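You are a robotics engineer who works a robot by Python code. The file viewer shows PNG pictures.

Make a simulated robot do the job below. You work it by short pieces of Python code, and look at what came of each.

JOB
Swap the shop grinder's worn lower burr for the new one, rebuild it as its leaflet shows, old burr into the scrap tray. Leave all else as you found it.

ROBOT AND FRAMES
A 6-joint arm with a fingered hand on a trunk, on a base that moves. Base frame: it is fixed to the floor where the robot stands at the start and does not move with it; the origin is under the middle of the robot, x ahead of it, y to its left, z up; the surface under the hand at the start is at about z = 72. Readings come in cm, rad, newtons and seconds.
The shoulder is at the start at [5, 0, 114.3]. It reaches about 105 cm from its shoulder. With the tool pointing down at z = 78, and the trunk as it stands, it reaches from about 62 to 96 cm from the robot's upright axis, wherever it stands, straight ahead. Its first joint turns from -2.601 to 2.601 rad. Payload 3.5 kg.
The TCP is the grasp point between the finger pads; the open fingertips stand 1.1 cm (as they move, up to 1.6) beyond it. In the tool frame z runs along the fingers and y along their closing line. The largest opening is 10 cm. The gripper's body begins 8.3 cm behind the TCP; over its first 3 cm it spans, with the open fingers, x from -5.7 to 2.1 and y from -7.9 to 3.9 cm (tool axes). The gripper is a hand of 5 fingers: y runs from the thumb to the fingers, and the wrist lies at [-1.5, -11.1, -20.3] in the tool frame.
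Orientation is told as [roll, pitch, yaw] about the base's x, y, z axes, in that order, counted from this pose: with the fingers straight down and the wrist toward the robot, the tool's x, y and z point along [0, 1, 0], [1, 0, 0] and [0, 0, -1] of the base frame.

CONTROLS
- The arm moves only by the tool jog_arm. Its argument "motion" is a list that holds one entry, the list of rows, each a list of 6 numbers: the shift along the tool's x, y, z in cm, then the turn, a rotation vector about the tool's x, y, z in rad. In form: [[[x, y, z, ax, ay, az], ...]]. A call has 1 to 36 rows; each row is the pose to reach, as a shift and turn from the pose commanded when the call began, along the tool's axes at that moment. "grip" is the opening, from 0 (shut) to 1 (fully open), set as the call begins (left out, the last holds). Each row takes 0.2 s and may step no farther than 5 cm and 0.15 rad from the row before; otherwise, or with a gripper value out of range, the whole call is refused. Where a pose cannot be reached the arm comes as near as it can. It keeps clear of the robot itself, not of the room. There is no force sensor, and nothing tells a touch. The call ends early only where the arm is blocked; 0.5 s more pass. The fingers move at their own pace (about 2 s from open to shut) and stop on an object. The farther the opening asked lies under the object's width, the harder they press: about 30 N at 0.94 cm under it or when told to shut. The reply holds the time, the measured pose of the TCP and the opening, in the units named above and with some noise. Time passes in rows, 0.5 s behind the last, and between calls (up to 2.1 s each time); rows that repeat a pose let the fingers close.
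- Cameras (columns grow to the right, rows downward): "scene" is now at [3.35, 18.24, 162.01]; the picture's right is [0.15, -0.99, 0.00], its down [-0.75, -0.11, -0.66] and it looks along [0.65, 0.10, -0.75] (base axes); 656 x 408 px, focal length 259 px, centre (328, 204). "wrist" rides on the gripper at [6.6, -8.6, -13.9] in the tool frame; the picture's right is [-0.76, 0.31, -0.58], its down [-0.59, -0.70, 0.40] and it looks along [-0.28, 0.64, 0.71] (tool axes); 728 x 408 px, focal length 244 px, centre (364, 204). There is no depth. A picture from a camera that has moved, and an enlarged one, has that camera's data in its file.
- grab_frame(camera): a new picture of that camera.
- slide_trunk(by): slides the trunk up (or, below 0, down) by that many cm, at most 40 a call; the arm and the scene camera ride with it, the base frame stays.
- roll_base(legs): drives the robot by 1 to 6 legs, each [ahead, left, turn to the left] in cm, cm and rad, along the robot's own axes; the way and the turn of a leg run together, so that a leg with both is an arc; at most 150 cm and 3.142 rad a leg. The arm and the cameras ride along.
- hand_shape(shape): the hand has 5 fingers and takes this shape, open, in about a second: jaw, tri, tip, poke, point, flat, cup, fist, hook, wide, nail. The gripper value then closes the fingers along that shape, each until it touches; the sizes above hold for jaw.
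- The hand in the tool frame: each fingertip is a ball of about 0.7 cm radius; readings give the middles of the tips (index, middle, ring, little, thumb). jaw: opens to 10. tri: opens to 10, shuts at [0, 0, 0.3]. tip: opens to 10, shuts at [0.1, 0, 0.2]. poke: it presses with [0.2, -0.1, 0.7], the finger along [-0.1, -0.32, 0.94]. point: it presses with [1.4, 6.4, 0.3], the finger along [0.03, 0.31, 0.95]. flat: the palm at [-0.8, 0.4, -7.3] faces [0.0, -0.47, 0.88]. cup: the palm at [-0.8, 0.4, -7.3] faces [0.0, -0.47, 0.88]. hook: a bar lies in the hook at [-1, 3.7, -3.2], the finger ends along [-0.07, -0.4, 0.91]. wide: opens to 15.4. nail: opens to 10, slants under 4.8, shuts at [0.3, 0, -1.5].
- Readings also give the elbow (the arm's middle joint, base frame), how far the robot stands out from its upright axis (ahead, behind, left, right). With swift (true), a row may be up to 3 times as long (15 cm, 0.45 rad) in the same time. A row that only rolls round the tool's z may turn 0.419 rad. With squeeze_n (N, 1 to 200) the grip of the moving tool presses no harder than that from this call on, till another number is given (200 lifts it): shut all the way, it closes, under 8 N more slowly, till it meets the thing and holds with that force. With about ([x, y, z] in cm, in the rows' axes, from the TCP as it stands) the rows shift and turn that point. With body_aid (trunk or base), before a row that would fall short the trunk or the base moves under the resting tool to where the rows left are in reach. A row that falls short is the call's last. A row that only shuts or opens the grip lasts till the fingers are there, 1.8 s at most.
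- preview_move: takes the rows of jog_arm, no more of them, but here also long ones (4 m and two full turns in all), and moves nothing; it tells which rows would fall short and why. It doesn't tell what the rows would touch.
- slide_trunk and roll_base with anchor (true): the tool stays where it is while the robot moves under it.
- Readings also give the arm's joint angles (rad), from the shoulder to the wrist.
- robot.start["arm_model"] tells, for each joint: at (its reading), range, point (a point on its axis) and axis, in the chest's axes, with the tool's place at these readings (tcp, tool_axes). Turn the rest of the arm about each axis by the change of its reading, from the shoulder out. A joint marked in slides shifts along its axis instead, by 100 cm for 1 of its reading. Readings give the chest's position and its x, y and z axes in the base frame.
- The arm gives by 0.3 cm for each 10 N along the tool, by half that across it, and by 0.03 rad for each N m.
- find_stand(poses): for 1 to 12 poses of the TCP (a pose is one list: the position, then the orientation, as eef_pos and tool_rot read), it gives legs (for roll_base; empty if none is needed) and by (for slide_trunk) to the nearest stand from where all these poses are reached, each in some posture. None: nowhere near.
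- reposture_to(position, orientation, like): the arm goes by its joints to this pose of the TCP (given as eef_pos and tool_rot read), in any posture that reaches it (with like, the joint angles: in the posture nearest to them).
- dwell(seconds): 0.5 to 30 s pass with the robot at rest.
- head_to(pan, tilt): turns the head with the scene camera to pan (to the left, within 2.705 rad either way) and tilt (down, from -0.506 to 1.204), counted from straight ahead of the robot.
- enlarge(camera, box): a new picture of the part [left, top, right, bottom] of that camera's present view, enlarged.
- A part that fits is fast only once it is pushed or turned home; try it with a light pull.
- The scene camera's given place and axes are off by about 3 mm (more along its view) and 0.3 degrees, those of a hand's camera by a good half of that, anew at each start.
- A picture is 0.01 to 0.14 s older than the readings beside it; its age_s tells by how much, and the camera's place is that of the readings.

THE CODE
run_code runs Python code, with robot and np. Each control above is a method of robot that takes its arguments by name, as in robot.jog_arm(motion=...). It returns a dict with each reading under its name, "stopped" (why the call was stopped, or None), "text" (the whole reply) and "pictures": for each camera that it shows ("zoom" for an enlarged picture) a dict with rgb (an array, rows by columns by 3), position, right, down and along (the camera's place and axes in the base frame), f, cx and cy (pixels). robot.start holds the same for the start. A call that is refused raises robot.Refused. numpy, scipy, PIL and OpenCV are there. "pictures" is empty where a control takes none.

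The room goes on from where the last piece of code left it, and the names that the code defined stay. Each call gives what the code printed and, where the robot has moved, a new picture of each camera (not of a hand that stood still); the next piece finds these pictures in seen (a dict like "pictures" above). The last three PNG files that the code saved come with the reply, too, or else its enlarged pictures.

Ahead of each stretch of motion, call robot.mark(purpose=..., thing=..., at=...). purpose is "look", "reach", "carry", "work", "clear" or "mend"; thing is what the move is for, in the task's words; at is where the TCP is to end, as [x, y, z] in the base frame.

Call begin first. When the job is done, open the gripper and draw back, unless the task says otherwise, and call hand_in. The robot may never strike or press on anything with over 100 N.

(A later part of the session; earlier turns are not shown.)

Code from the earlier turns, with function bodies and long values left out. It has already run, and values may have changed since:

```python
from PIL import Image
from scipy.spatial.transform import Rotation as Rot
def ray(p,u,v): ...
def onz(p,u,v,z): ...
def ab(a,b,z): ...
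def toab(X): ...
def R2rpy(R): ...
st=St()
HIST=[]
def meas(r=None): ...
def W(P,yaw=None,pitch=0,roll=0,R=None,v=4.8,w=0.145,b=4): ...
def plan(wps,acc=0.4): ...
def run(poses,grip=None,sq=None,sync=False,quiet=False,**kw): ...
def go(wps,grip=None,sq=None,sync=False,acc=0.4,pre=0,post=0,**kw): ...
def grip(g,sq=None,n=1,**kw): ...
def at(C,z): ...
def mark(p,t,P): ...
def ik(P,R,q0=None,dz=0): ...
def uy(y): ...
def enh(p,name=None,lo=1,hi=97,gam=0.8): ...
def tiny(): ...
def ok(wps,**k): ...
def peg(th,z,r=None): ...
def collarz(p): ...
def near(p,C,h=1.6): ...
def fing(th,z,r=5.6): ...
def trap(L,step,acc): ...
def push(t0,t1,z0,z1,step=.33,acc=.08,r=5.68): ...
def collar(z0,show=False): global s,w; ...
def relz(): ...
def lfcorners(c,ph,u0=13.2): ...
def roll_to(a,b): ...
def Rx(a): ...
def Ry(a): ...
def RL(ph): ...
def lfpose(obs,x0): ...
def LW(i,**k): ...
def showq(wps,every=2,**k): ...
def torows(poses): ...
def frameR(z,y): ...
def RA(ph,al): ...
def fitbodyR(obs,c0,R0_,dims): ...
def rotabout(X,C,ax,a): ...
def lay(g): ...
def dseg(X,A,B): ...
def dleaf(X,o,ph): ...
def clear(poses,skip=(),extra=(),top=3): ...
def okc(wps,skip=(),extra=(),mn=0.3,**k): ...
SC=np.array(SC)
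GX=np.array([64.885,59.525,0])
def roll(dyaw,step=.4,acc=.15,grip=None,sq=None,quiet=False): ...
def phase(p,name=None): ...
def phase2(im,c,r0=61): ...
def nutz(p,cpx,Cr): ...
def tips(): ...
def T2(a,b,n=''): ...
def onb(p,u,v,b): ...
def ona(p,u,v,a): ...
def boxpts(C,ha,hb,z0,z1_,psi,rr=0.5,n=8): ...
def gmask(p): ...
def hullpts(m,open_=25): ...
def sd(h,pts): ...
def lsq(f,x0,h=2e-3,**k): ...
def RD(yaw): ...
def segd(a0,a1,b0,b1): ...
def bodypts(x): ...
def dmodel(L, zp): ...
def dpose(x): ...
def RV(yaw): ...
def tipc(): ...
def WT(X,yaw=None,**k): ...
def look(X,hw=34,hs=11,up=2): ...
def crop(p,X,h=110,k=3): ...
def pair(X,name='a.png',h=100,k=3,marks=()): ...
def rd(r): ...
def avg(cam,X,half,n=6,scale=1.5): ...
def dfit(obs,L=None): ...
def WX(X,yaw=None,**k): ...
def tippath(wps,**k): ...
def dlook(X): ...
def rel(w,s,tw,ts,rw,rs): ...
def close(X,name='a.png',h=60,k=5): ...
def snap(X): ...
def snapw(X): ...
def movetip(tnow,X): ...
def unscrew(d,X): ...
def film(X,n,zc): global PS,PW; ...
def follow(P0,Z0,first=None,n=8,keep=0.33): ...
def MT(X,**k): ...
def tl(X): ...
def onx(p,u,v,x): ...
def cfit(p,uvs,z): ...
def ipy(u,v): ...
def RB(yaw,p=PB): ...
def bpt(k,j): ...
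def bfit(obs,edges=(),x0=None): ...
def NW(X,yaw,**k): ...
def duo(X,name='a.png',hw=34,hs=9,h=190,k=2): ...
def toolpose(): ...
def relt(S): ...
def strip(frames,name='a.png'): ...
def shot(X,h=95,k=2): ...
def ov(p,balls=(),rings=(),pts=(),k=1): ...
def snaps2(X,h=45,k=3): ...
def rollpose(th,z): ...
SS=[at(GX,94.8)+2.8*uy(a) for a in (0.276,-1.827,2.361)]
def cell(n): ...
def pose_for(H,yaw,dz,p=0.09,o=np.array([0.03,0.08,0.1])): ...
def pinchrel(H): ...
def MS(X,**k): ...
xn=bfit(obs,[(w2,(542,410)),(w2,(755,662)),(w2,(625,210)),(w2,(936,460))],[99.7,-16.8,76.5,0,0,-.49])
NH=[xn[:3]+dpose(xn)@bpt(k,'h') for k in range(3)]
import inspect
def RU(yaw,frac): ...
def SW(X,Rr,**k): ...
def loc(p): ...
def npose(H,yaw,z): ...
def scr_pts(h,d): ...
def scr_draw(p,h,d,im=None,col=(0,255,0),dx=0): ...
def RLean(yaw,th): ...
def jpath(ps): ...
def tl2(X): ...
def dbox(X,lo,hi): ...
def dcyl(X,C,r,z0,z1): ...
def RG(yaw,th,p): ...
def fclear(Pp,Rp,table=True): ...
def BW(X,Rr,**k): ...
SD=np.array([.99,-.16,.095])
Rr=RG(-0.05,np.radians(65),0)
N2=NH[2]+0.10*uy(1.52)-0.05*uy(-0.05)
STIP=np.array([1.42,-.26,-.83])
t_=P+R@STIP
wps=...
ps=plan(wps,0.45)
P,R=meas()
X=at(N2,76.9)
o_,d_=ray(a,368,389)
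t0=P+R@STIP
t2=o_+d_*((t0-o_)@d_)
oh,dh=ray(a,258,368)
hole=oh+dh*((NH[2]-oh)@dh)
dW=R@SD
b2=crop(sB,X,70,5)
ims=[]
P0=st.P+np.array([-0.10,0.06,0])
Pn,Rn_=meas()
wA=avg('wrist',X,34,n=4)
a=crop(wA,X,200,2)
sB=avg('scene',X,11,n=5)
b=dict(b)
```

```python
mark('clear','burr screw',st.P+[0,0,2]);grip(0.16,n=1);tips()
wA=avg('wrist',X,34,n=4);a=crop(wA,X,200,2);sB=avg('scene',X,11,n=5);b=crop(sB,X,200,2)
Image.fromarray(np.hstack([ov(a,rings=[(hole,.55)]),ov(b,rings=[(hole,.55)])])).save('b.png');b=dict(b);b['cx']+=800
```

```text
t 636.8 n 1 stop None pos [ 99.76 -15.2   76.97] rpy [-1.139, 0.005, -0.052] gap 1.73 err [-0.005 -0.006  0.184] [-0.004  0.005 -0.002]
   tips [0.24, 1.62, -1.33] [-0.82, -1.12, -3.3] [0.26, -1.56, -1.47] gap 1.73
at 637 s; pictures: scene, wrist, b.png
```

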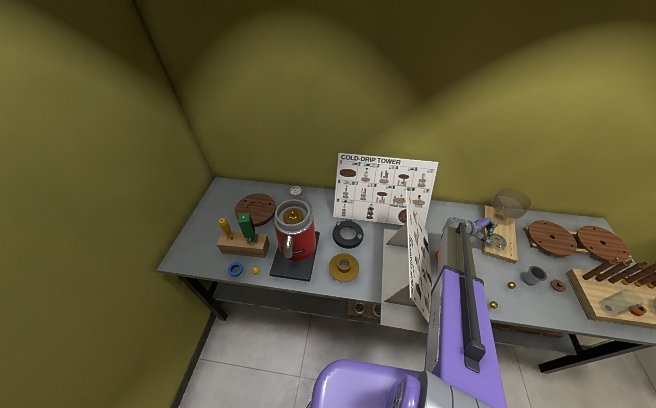

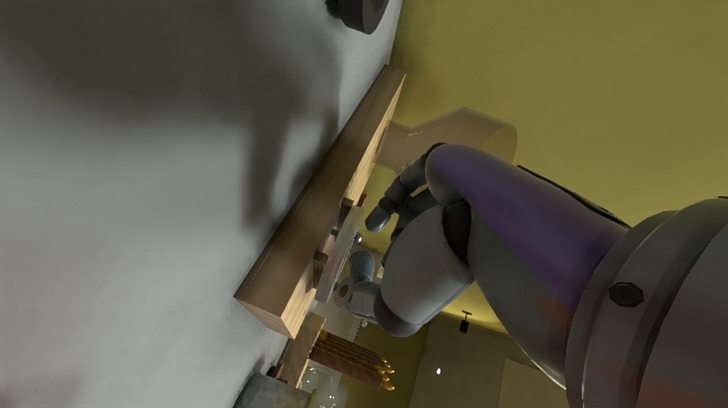

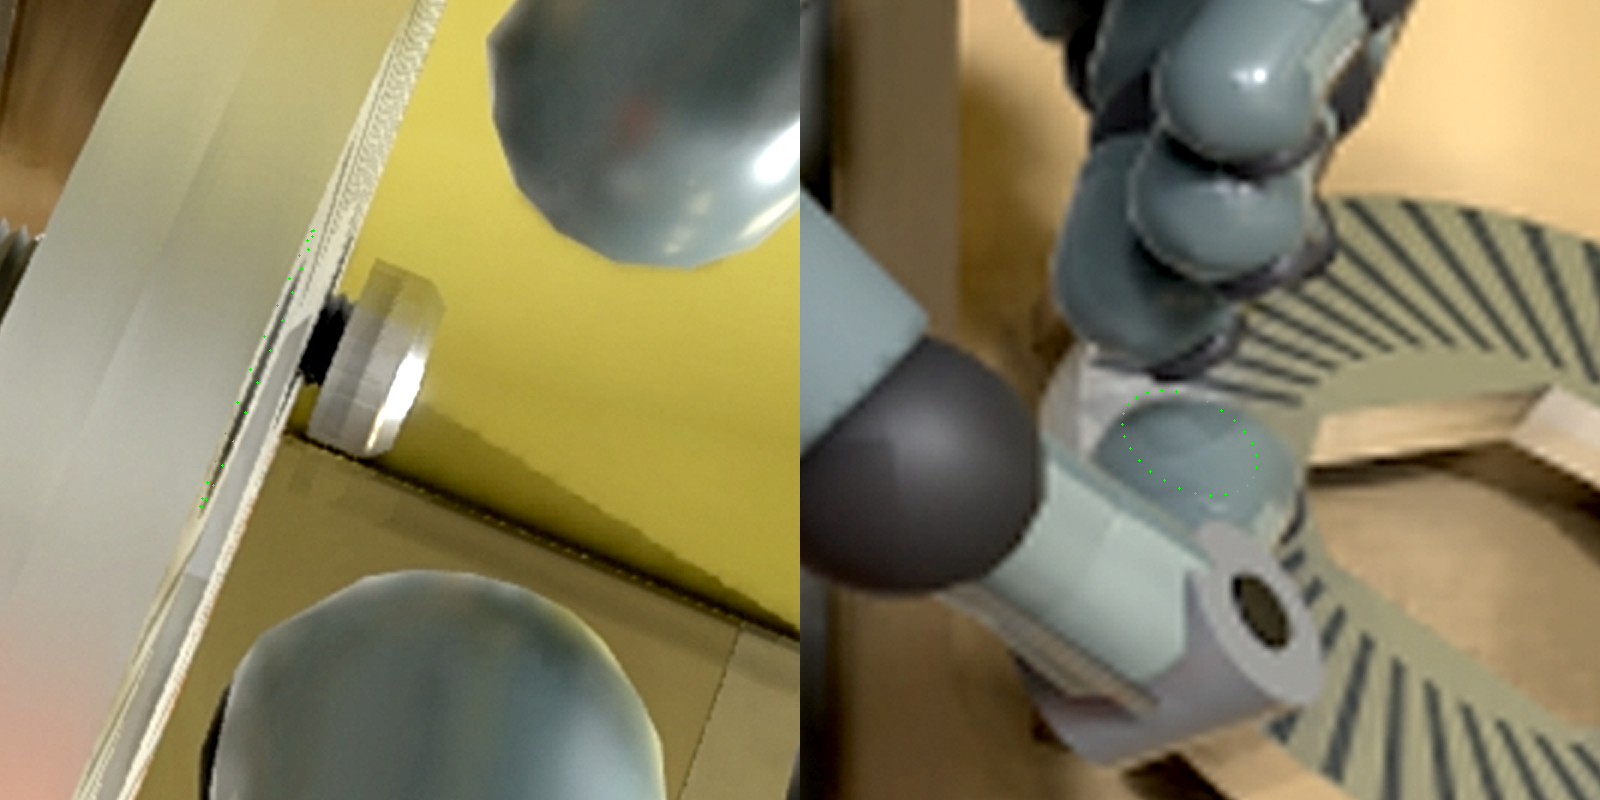

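```python
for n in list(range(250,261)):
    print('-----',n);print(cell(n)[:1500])
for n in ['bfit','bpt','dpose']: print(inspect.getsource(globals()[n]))
for h in HIST:
    if 495<h[5]<522: print(np.round(h[0],2),np.round(R2rpy(h[1]),2),np.round(h[2],2),h[4],h[5])
```

```text
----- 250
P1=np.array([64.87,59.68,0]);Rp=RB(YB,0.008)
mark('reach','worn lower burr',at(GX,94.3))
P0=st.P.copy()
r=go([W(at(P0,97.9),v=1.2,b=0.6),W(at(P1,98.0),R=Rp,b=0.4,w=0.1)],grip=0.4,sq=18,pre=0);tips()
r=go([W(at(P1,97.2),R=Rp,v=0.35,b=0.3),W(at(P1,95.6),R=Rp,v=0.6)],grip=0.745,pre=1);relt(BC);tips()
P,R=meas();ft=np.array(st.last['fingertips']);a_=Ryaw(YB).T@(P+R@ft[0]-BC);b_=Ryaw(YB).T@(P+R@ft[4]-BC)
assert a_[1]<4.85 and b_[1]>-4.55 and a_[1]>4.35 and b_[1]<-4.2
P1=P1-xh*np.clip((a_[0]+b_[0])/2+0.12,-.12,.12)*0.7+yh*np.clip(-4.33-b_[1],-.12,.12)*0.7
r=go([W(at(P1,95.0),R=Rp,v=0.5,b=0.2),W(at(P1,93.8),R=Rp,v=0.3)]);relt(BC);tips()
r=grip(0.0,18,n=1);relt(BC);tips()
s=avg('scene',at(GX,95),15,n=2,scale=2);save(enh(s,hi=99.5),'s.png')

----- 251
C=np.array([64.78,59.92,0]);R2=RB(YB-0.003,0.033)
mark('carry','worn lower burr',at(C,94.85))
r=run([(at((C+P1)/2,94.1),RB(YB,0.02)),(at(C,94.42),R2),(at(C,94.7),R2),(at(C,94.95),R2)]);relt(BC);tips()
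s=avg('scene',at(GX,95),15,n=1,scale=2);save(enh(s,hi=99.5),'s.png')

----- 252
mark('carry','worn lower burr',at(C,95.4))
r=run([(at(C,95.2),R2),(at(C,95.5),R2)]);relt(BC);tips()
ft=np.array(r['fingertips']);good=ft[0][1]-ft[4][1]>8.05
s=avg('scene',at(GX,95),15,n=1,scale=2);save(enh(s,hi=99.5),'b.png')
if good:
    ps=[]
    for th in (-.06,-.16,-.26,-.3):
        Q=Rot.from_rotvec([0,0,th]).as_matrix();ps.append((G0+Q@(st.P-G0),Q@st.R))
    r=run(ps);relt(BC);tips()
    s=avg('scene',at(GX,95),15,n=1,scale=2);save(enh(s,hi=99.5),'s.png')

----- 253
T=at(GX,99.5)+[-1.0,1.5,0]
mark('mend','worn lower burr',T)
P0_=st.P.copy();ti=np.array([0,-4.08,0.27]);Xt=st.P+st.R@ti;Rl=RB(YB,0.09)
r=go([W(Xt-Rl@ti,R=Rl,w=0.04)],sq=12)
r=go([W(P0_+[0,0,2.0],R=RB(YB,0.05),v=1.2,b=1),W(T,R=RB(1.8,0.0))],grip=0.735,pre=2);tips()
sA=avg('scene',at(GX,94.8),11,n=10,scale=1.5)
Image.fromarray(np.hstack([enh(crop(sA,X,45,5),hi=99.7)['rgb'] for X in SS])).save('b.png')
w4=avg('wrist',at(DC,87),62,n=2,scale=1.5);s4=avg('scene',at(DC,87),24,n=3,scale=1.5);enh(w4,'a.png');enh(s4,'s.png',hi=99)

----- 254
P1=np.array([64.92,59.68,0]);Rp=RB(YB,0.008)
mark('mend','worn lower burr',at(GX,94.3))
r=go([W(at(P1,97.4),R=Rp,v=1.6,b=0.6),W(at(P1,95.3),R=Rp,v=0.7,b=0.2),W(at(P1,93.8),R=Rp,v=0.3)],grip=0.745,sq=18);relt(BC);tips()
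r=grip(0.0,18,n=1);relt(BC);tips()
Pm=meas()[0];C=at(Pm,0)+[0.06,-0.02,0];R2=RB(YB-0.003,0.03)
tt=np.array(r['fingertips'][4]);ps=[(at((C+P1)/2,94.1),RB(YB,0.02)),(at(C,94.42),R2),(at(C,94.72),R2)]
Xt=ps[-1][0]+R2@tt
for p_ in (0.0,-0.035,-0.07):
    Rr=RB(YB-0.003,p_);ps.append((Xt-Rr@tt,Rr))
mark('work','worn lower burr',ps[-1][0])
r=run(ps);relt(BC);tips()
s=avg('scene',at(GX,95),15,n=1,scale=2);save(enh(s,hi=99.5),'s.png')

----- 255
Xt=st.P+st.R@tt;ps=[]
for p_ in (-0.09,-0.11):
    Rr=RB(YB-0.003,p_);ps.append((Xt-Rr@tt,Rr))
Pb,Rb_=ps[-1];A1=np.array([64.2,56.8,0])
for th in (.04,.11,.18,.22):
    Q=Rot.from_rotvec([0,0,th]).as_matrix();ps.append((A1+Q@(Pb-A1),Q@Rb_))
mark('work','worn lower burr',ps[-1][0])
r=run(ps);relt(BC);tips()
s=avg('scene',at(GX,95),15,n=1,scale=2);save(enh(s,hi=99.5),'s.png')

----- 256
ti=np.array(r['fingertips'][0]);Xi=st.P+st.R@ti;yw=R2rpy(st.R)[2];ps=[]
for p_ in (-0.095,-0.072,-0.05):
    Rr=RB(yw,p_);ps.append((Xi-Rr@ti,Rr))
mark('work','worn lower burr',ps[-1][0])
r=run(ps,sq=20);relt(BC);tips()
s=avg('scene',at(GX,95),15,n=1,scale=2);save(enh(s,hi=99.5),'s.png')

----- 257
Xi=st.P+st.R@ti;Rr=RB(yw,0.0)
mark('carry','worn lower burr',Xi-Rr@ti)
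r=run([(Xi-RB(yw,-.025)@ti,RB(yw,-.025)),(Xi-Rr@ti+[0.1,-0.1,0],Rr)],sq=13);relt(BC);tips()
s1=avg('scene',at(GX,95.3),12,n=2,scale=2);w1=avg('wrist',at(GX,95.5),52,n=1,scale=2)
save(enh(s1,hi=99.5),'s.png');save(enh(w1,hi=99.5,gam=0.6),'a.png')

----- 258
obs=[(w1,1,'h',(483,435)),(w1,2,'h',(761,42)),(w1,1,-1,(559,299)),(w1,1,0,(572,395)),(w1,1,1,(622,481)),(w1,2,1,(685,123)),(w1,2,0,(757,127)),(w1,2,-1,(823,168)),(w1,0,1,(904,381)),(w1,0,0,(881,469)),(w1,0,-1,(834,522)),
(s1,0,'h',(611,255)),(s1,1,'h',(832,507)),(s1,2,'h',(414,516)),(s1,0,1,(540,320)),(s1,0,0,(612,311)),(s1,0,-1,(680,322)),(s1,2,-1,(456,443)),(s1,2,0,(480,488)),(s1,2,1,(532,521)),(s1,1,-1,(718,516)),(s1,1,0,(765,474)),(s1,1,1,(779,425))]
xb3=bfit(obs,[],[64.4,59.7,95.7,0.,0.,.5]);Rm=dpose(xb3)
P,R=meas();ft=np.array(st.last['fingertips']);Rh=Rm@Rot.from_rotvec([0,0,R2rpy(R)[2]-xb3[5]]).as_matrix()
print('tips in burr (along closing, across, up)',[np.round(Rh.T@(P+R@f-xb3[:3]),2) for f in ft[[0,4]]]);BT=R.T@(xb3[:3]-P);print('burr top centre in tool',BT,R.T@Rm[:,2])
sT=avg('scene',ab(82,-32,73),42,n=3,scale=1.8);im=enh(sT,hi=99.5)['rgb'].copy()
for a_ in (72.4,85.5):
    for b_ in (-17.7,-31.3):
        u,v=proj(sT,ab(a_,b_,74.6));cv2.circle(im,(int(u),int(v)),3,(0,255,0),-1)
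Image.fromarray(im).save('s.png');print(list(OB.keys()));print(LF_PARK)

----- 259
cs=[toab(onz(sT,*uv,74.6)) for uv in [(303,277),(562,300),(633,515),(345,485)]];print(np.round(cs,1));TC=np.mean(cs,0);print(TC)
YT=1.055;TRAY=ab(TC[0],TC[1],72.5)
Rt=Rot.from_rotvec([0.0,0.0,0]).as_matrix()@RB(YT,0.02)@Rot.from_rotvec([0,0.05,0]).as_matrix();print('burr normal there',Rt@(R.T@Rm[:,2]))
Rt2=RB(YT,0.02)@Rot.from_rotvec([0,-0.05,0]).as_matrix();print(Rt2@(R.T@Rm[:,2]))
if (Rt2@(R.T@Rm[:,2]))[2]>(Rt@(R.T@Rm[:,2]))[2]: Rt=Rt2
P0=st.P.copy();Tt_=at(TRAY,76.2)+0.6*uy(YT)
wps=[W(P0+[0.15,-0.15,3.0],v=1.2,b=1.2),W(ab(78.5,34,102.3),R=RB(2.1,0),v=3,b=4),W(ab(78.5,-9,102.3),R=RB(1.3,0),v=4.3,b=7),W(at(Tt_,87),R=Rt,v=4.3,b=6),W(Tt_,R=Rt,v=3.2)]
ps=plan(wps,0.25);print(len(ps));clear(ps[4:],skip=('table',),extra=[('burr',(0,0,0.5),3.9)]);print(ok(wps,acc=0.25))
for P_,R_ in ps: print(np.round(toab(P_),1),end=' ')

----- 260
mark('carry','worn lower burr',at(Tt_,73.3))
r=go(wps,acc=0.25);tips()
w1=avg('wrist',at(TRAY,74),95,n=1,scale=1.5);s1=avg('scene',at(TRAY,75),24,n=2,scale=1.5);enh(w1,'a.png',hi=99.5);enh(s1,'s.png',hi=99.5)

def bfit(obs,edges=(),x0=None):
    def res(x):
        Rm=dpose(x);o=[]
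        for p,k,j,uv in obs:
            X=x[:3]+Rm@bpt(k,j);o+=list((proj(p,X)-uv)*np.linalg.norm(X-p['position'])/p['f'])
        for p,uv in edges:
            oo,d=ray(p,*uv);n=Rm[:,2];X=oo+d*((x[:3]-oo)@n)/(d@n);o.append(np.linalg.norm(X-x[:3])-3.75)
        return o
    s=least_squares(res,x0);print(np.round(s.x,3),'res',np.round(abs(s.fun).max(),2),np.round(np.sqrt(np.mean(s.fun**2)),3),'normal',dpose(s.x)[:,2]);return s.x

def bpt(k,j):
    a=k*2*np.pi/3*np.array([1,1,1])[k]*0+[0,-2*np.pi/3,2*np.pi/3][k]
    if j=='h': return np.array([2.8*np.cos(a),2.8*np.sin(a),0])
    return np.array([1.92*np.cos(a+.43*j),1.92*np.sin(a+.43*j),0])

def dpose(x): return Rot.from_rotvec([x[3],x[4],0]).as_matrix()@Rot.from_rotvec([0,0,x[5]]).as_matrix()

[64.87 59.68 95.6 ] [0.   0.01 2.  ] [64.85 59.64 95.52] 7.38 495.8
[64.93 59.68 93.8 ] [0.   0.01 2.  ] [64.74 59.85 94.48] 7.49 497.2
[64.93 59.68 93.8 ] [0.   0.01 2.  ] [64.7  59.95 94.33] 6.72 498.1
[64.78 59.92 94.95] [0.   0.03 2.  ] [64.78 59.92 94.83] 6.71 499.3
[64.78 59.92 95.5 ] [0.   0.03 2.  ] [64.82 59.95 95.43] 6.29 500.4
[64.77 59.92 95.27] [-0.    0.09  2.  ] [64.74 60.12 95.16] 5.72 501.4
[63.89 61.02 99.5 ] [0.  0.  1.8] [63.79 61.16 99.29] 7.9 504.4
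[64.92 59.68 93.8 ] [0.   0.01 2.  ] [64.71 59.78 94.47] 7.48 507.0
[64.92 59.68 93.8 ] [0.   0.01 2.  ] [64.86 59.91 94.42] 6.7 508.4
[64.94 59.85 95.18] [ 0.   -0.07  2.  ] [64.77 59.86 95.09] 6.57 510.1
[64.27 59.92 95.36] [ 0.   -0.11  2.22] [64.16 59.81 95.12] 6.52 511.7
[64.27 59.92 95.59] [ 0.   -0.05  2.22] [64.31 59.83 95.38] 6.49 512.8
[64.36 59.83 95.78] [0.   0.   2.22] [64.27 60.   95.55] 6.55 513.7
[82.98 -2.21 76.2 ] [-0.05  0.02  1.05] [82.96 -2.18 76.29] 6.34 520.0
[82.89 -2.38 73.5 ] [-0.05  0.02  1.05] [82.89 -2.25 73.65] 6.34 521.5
at 637 s; pictures: none, as the robot has not moved
```

```python
sG=avg('scene',at(GX,94.3),13,n=10,scale=2)
Image.fromarray(ov(sG,rings=[(at(GX,95.9),6.15),(at(GX,95.9),5.5),(at(GX,93.76),3.75)]+[(at(GX,93.76)+2.8*uy(t),.3) for t in (0.276,-1.827,2.361)],pts=[at(GX,95.78)])).save('s.png');enh(sG,'a.png',hi=99.5)
print(SC,SS)
```

```text
[[67.59  60.288 94.552]
 [64.174 56.792 94.566]
 [62.903 61.491 94.574]] [array([67.579, 60.288, 94.8  ]), array([64.175, 56.816, 94.8  ]), array([62.896, 61.495, 94.8  ])]
at 637 s; pictures: s.png, a.png
```

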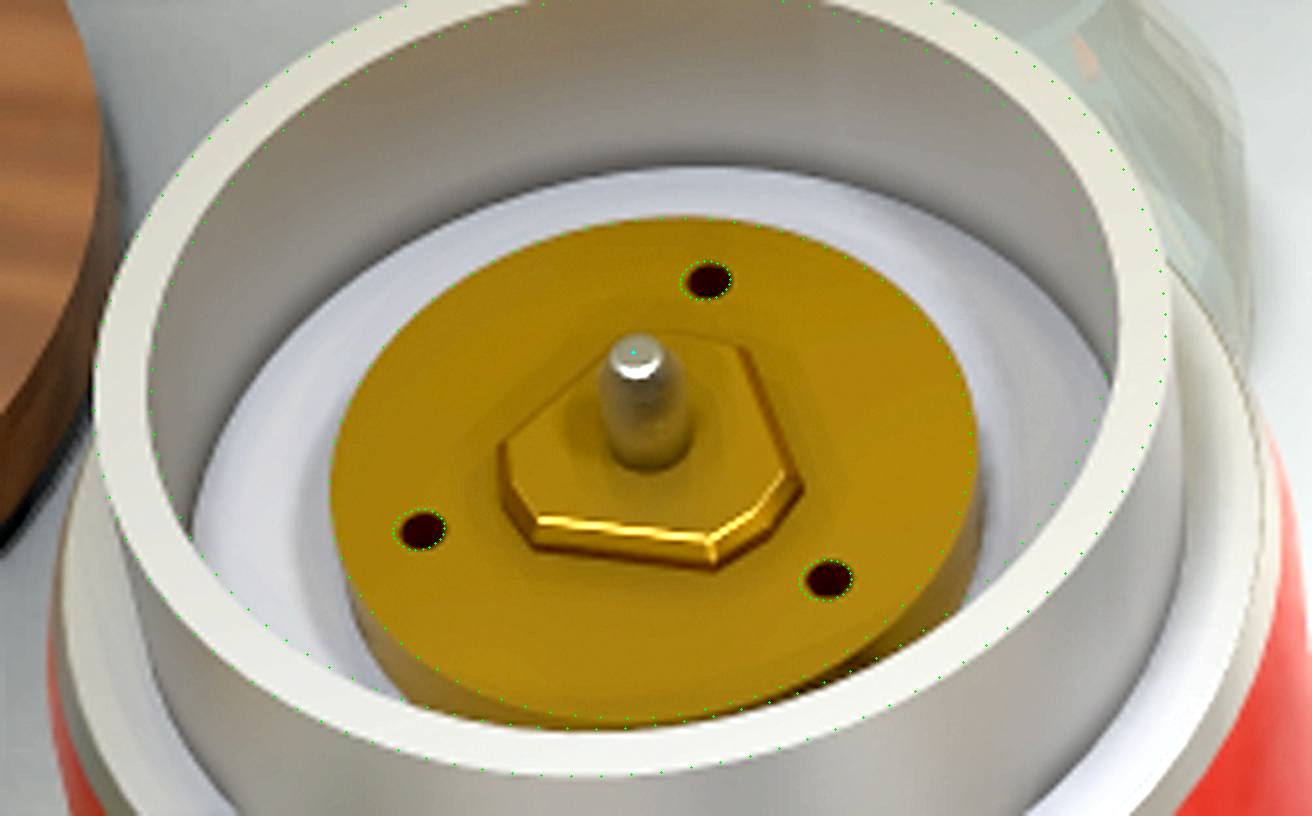

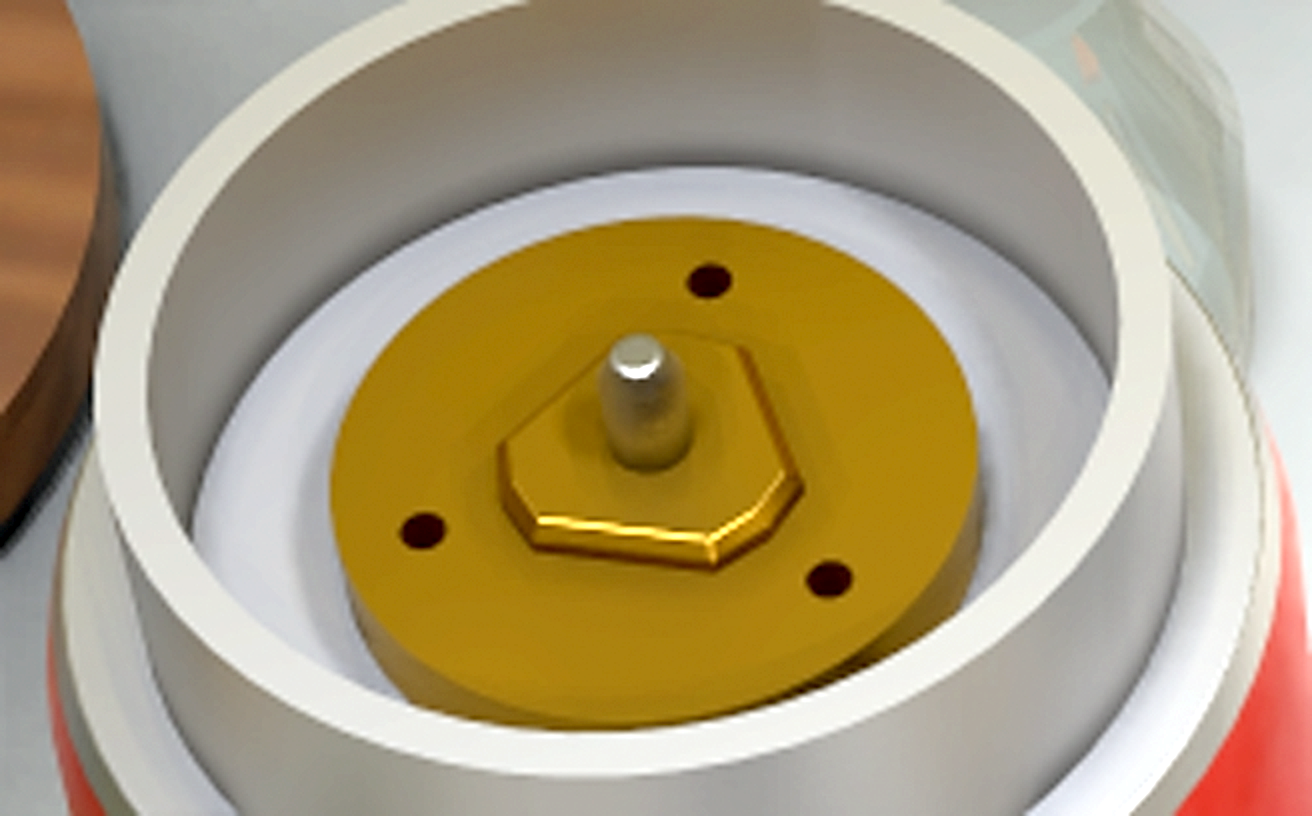

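```python
Y0=0.5;NC=xn[:3].copy();Rr=RB(Y0,0.03)
wps=[W(st.P+[0,0,2.2],R=RG(-0.02,np.radians(58),0),v=1.5,b=1.6),W(at(NC,79.6),R=Rr,v=2,b=0.8),W(at(NC,78.0),R=Rr,v=1.0)]
ps=plan(wps,0.35);print(len(ps),sorted([fclear(*q) for q in ps])[:2]);clear(ps,skip=(('tips','table'),));assert ok(wps+[W(at(NC,76.1),R=Rr)],acc=0.35)
mark('reach','new lower burr',at(NC,76.2))
go(wps[:1],acc=0.5) if False else None
go(wps,grip=0.83,sq=13,acc=0.35);tips()
w2=avg('wrist',at(NC,76.4),80,n=2,scale=2);s2=avg('scene',at(NC,76.4),13,n=5,scale=2);enh(w2,'a.png',hi=99.5);enh(s2,'s.png',hi=99.5)
```

```text
13 [(np.float64(1.1902333867232873), 'iDIP', 'burr'), (np.float64(2.332997474814769), 'tIP', 'screw')]
clear: [(('cam', 'table'), 3.0, 1), (('arm', 'leafF'), 4.2, 1), (('little', 'hopper'), 4.6, 12)]
t 639.9 n 13 stop None pos [ 99.8  -16.77  78.14] rpy [-0.004, 0.03, 0.5] gap 8.29 err [-0.011  0.072  0.14 ] [-0.004 -0.002  0.   ]
   tips [0.15, 4.87, 0.18] [-0.82, -1.12, -3.3] [-0.08, -4.96, 0.21] gap 8.29
at 640 s; pictures: scene, wrist, a.png, s.png
```

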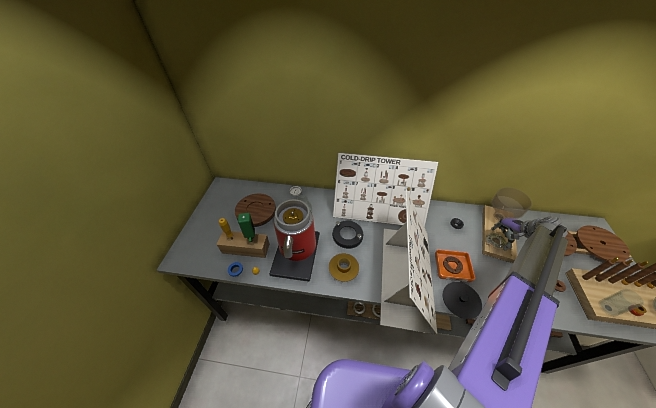

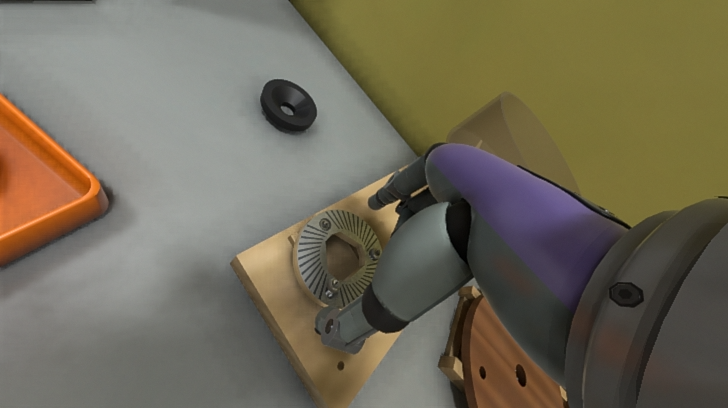

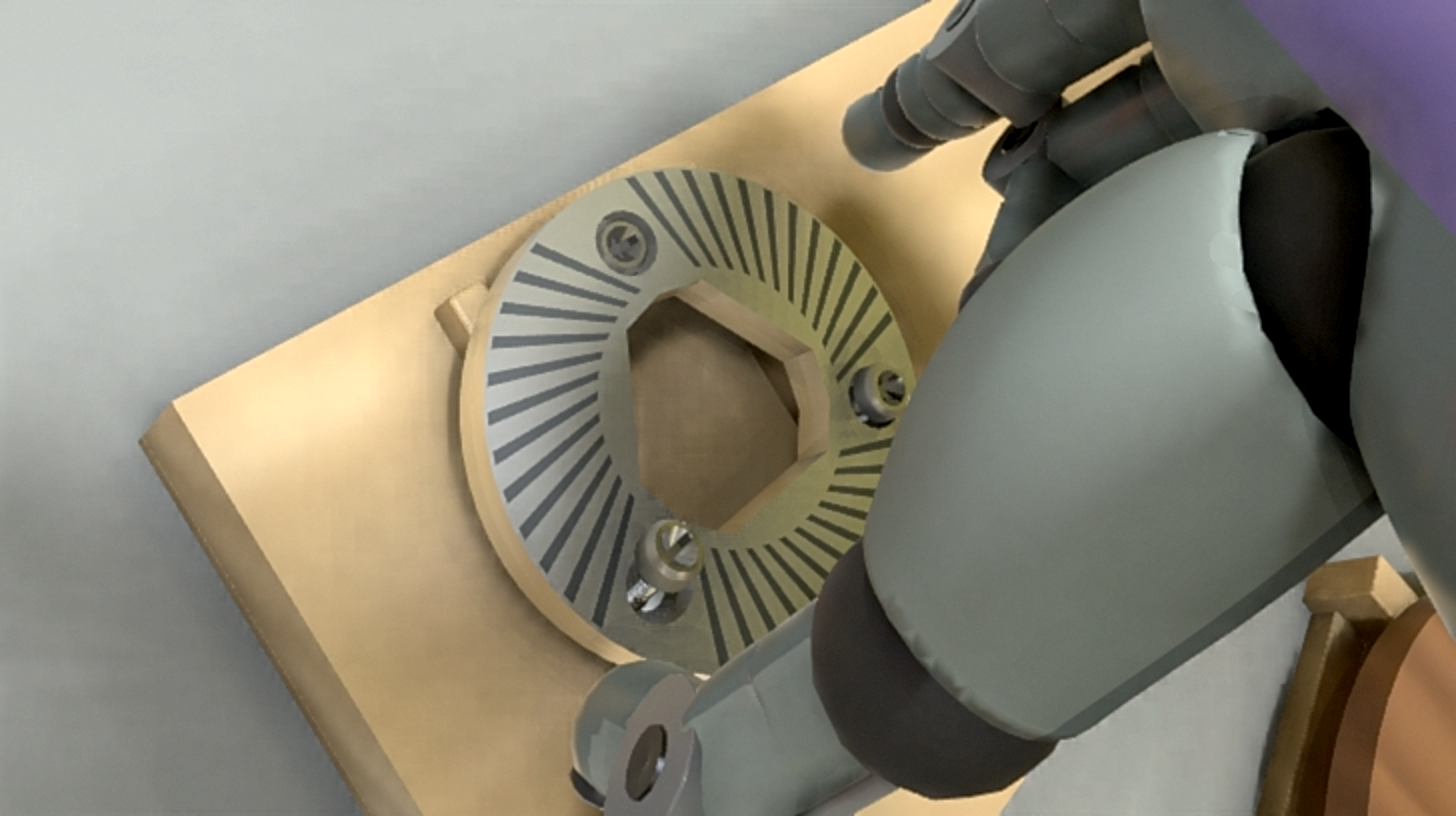

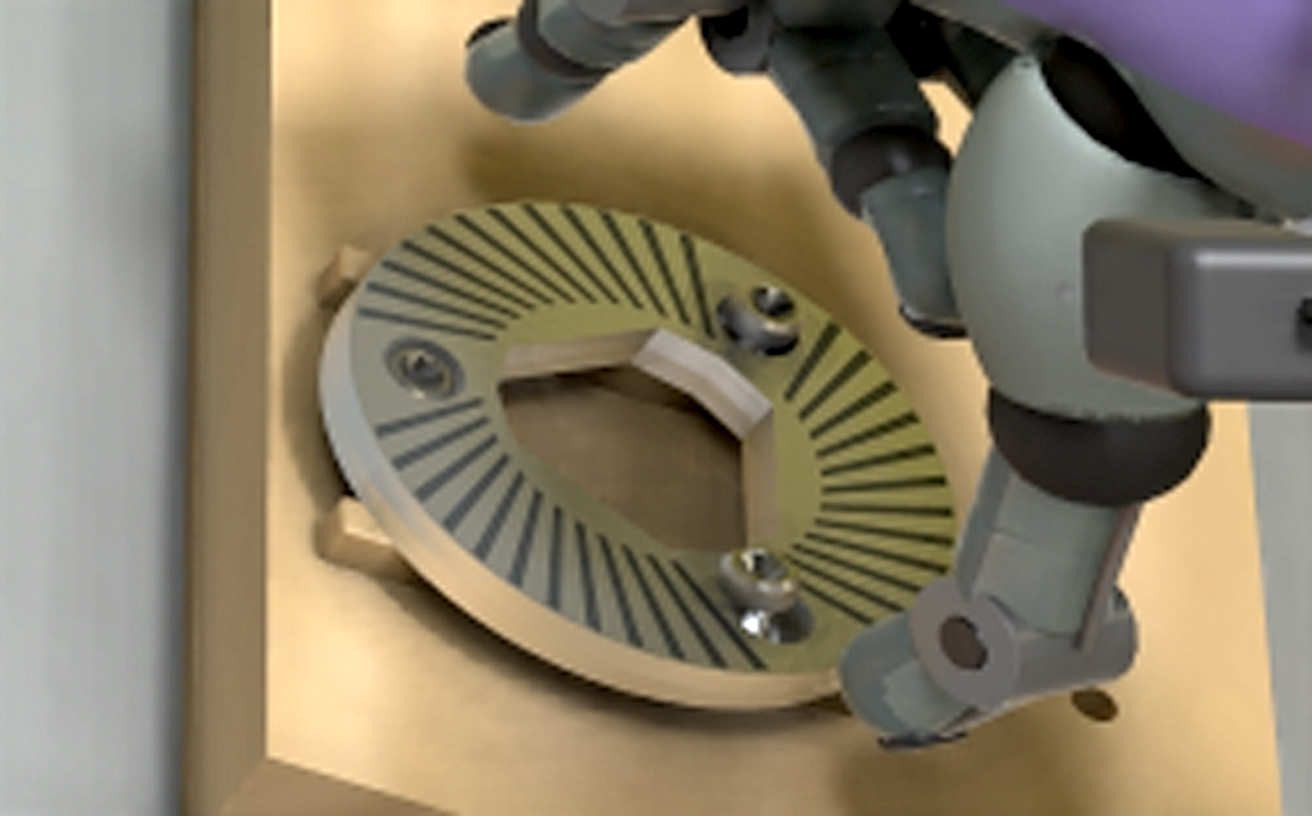

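```python
obs=[(w2,2,'h',(626,243)),(w2,1,'h',(660,590)),(w2,0,'h',(879,396)),(w2,2,1,(627,328)),(w2,2,-1,(702,280)),(w2,0,1,(815,350)),(w2,0,-1,(828,452)),(w2,1,1,(718,531)),
(s2,2,'h',(425,368)),(s2,0,'h',(757,321)),(s2,1,'h',(773,619)),(s2,0,1,(658,329)),(s2,0,-1,(772,402)),(s2,2,-1,(510,347))]
xn2=bfit(obs,[(w2,(486,400)),(w2,(700,168)),(w2,(540,560)),(w2,(860,262)),(s2,(352,350)),(s2,(530,202)),(s2,(700,664)),(s2,(945,480))],xn);print(xn)
P,R=meas();ft=np.array(st.last['fingertips']);print('centre in tool',R.T@(xn2[:3]-P))
print(T2((w2,678,546),(s2,760,568),'head1')-NH[1],T2((w2,893,388),(s2,772,300),'head0')-NH[0]);tiny()
```

```text
[ 99.841 -16.953  76.257   0.016  -0.004  -0.478] res 0.21 0.056 normal [-0.004 -0.016  1.   ]
[ 99.811 -16.842  76.36   -0.007   0.012  -0.505]
centre in tool [-0.173  0.005  1.884]
head1 [ 97.73 -18.11  76.72] ab [ 89.35 -43.53  76.72] [0. 0.]
head0 [102.45 -18.24  76.67] ab [ 93.86 -44.93  76.67] [0.02 0.02]
[0.316 0.182 0.32 ] [ 0.183 -0.048  0.326]
at 640 s; pictures: t.png
```

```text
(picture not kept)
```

```python
NC=np.array([99.83,-16.91,76.3]);Rr=RB(Y0,0.02);T=at(NC-0.05*Rr[:,0],76.08)-np.array([0,0.05,0])
mark('reach','new lower burr',T)
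go([W(at(T,77.2),R=Rr,v=.8,b=.3),W(T,R=Rr,v=0.6)]);relt(NC)
grip(0,13,n=1);relt(NC);tips()
w2=avg('wrist',at(NC,76.4),80,n=2,scale=1.5);s2=avg('scene',at(NC,76.4),13,n=4,scale=1.5);enh(w2,'a.png',hi=99.5);enh(s2,'s.png',hi=99.5)
```

```text
t 641.1 n 4 stop None pos [ 99.88 -17.09  76.19] rpy [-0.004, 0.023, 0.501] gap 8.29 err [ 0.026 -0.086  0.11 ] [-0.005  0.001  0.001]
   tips rel [array([-0.03,  4.82,  0.4 ]), array([-0.26, -5.01,  0.21])]
t 642.3 n 1 stop None pos [ 99.92 -17.    76.31] rpy [-0.005, 0.021, 0.5] gap 7.05 err [0.066 0.004 0.23 ] [-0.005 -0.002  0.   ]
   tips rel [array([-0.12,  4.03,  0.37]), array([-0.17, -4.25,  0.19])]
   tips [0.0, 4.0, 0.3] [-0.78, -1.38, -3.65] [-0.05, -4.28, 0.29] gap 7.05
at 642 s; pictures: scene, wrist, a.png, s.png
```

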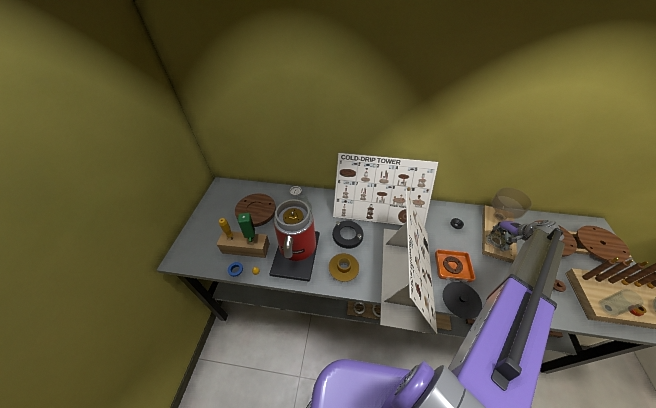

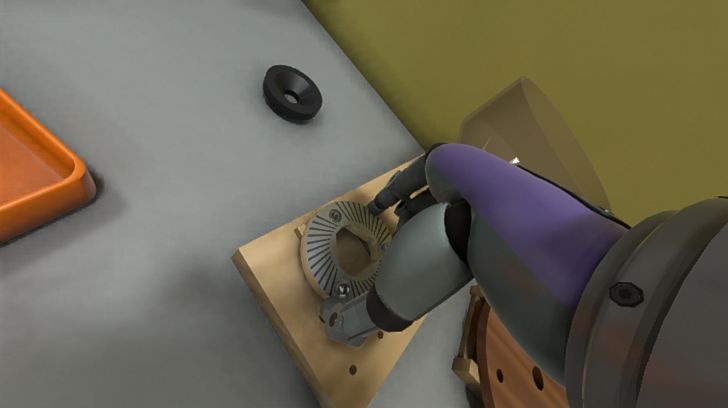

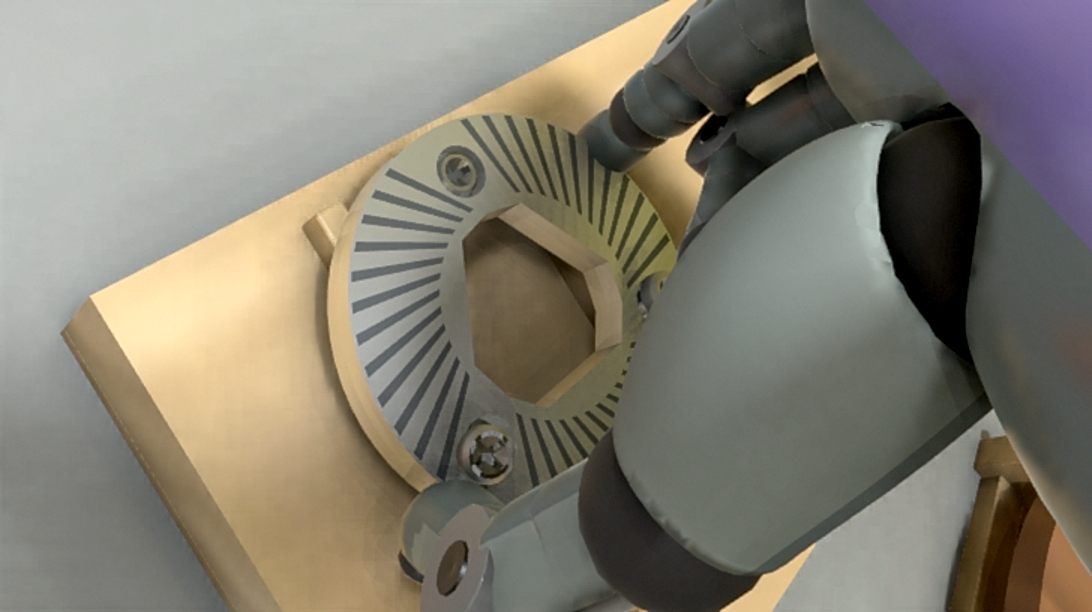

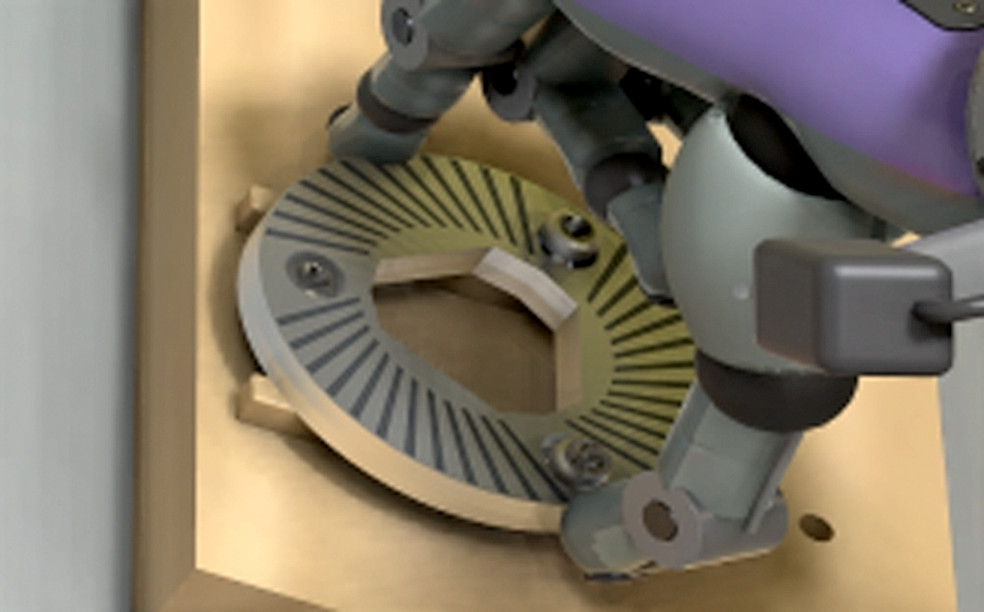

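```python
P0=st.P.copy();mark('carry','new lower burr',at(GX,94.7))
run([(P0+[0,0,z],st.R) for z in (.25,.7,1.4,2.1)]);tips();P,R=meas()
w2=avg('wrist',at(NC,78.2),80,n=2,scale=2);s2=avg('scene',at(NC,78.2),13,n=4,scale=2);enh(w2,'a.png',hi=99.5);enh(s2,'s.png',hi=99.5)
```

```text
t 643.8 n 4 stop None pos [ 99.85 -17.09  78.38] rpy [-0.005, 0.023, 0.501] gap 6.98 err [-0.004 -0.086  0.2  ] [-0.006  0.     0.001]
   tips [-0.01, 4.01, -0.03] [-0.77, -1.46, -4.89] [-0.06, -4.34, 0.26] gap 6.98
at 644 s; pictures: scene, wrist, a.png, s.png
```

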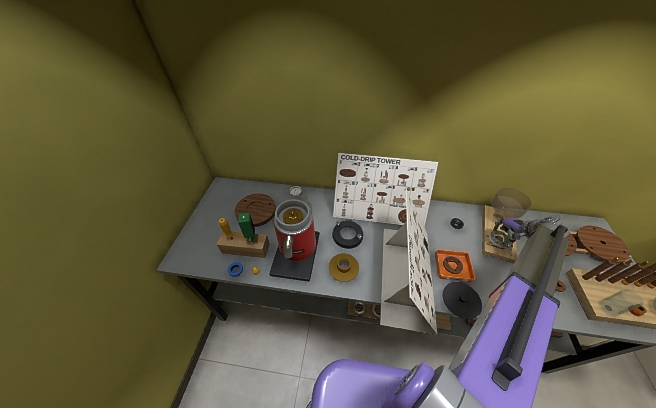

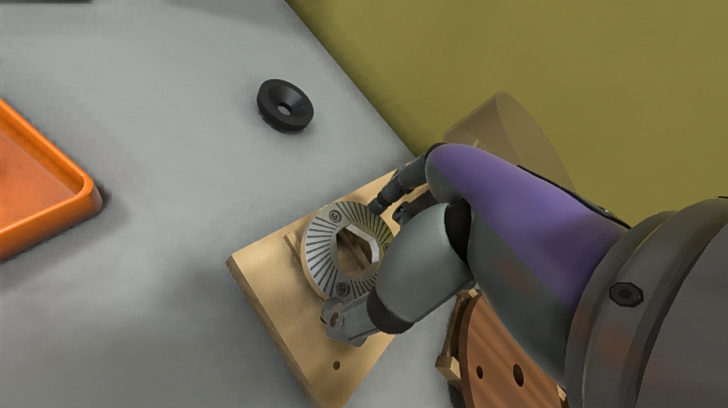

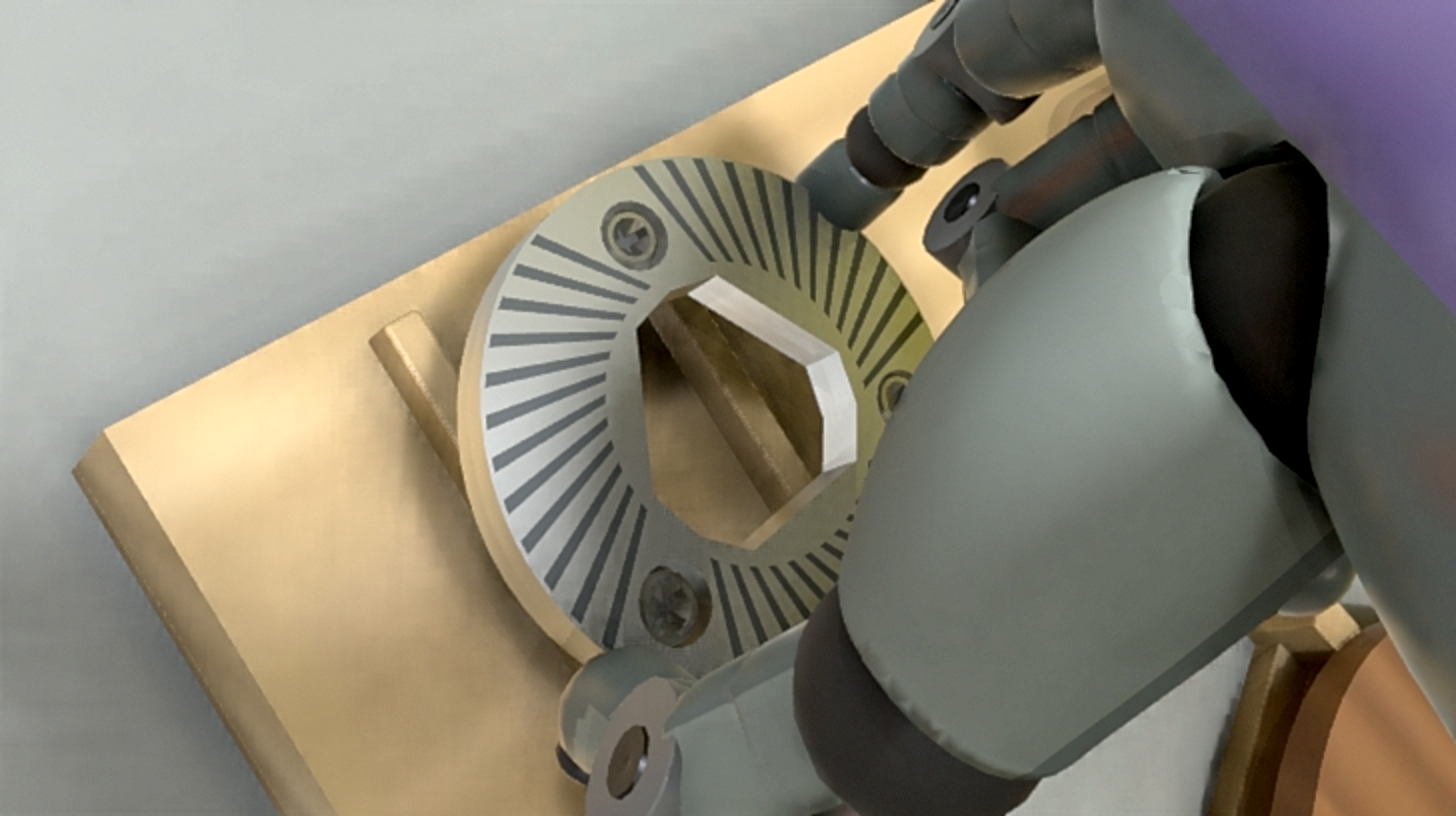

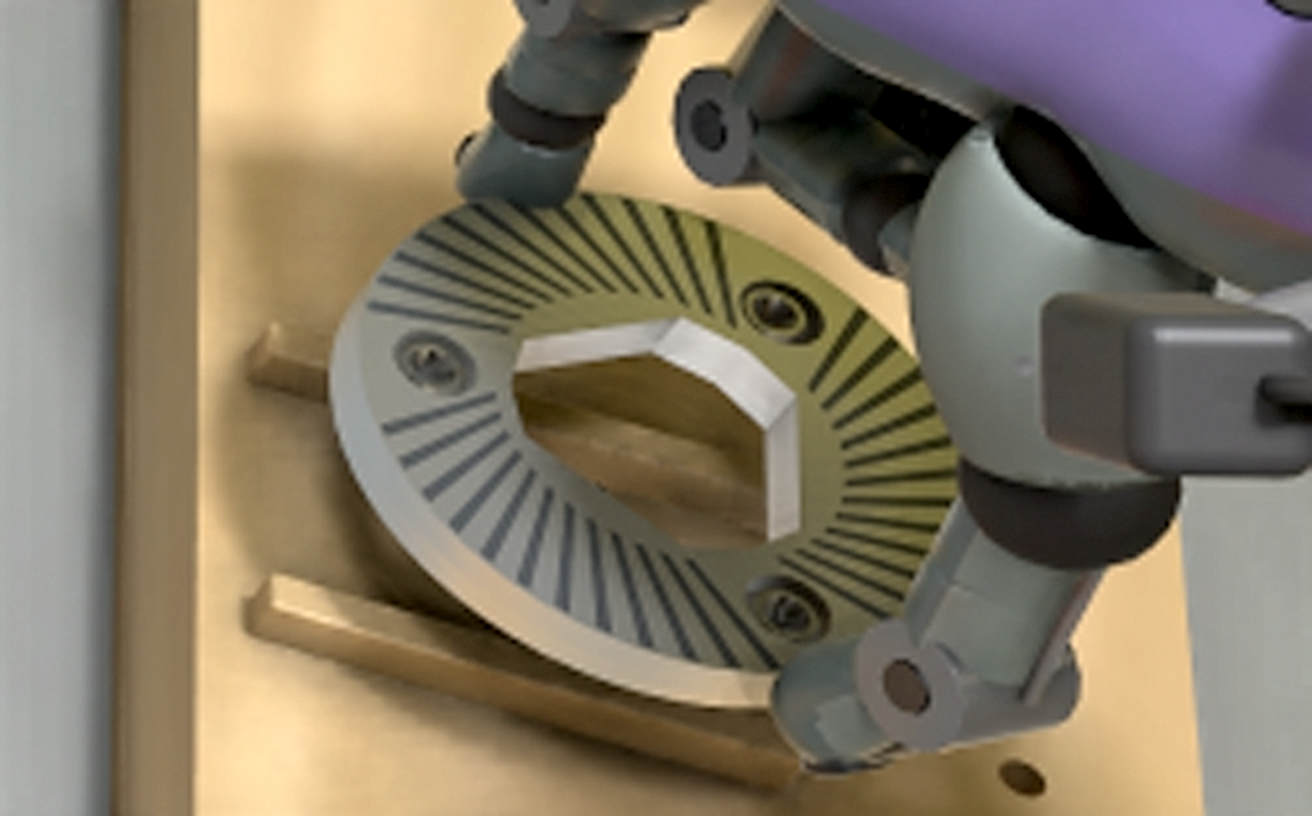

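```python
obs=[(w2,2,'h',(634,235)),(w2,1,'h',(676,606)),(w2,2,1,(637,325)),(w2,2,0,(673,293)),(w2,2,-1,(717,276)),(w2,0,1,(837,352)),(w2,0,0,(855,402)),(w2,0,-1,(856,462)),(w2,1,1,(750,549)),(w2,1,-1,(655,500)),
(s2,2,'h',(435,362)),(s2,0,'h',(782,313)),(s2,1,'h',(789,609)),(s2,0,1,(679,318)),(s2,0,0,(745,348)),(s2,0,-1,(798,396)),(s2,2,-1,(521,340)),(s2,1,1,(799,531))]
xb=bfit(obs,[(w2,(483,400)),(w2,(680,157)),(w2,(540,565)),(w2,(900,283)),(s2,(360,330)),(s2,(620,196)),(s2,(720,667)),(s2,(880,315))],np.array([99.8,-16.9,78.4,0,0,-.5]));Rm=dpose(xb)
ft=np.array(st.last['fingertips']);Rh=Rm@Rot.from_rotvec([0,0,R2rpy(R)[2]-xb[5]]).as_matrix()
print('tips in burr (along closing, across, up)',[np.round(Rh.T@(P+R@f-xb[:3]),2) for f in ft[[0,4]]]);BT=R.T@(xb[:3]-P);BR=R.T@Rm;print('burr top centre in tool',BT,BR[:,2])
for n,u,v in (('index',(845,185),(520,150)),('thumb',(632,720),(845,710))): print(np.round(Rh.T@(T2((w2,*u),(s2,*v),n)-xb[:3]),2))
tiny()
```

```text
[100.031 -17.205  78.122  -0.022  -0.048  -0.487] res 0.11 0.039 normal [-0.048  0.022  0.999]
tips in burr (along closing, across, up) [array([3.91, 0.17, 0.08]), array([-4.44,  0.12,  0.24])]
burr top centre in tool [-0.186  0.109  0.257] [ 0.037 -0.054 -0.998]
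index [103.9  -15.24  78.3 ] ab [ 96.06 -42.42  78.3 ] [0.03 0.03]
[ 4.34 -0.13  0.04]
thumb [ 96.43 -19.49  77.86] ab [ 87.73 -44.52  77.86] [0.04 0.04]
[-4.26 -0.26 -0.14]
at 644 s; pictures: t.png
```

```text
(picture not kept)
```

```python
Y1=1.26;R1=RB(Y1,0.05);BT=np.array([-0.12,0.05,0.05]);T1=at(GX,97.5)-R1@BT
wps=[W(st.P+[-1.5,1,6],R=RB(0.52,0.03),v=2.6,b=5),W(ab(84,-10,102.6),R=RB(0.75,0.04),v=4.4,b=8),W(at(T1,102.6)+[1.2,-4,0],R=R1,v=4.6,b=4),W(at(T1,98.5),R=R1,v=2.2,b=.5),W(T1,R=R1,v=1.0)]
ps=plan(wps,0.25);print(len(ps));clear(ps[1:],skip=('table',),extra=[('burr',(0,0,0.8),3.9)],top=5);print(ok(wps,acc=0.25))
for P_,R_ in ps: print(np.round(toab(P_),1),end=' ')
print(ik(T1-[0,0,3],R1))
```

```text
27
clear: [(('burr', 'body'), -0.7, 26), (('burr', 'leafF'), -0.6, 13), (('tips', 'body'), 2.9, 26), (('tips', 'leafF'), 2.9, 13), (('burr', 'spout'), 4.0, 26)]
True
[ 91.6 -42.9  78.8] [ 91.2 -42.5  80.5] [ 90.8 -41.7  82.8] [ 90.2 -40.1  84.8] [ 89.6 -37.4  86.7] [ 88.9 -33.7  88.8] [ 88.1 -30.   91. ] [ 87.3 -26.3  93.1] [ 86.6 -22.6  95.3] [ 85.8 -18.8  97.5] [ 85.1 -15.1  99.6] [ 84.3 -11.1 101.2] [ 83.7  -6.8 102.2] [ 83.1  -2.3 102.6] [ 82.5   2.2 102.6] [ 81.9   6.8 102.6] [ 81.4  11.3 102.6] [ 80.8  15.9 102.6] [ 80.3  20.4 102.6] [ 79.7  24.9 102.6] [ 79.2  29.5 102.6] [ 78.7  33.4 102.5] [ 78.4  36.  101.9] [ 78.3  37.8 100.7] [78.3 39.4 99.2] [78.3 40.1 98.1] [78.3 40.1 97.6] [-0.542  1.481  0.     0.116  0.301 -0.955 -0.557]
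at 644 s; pictures: scene, wrist
```

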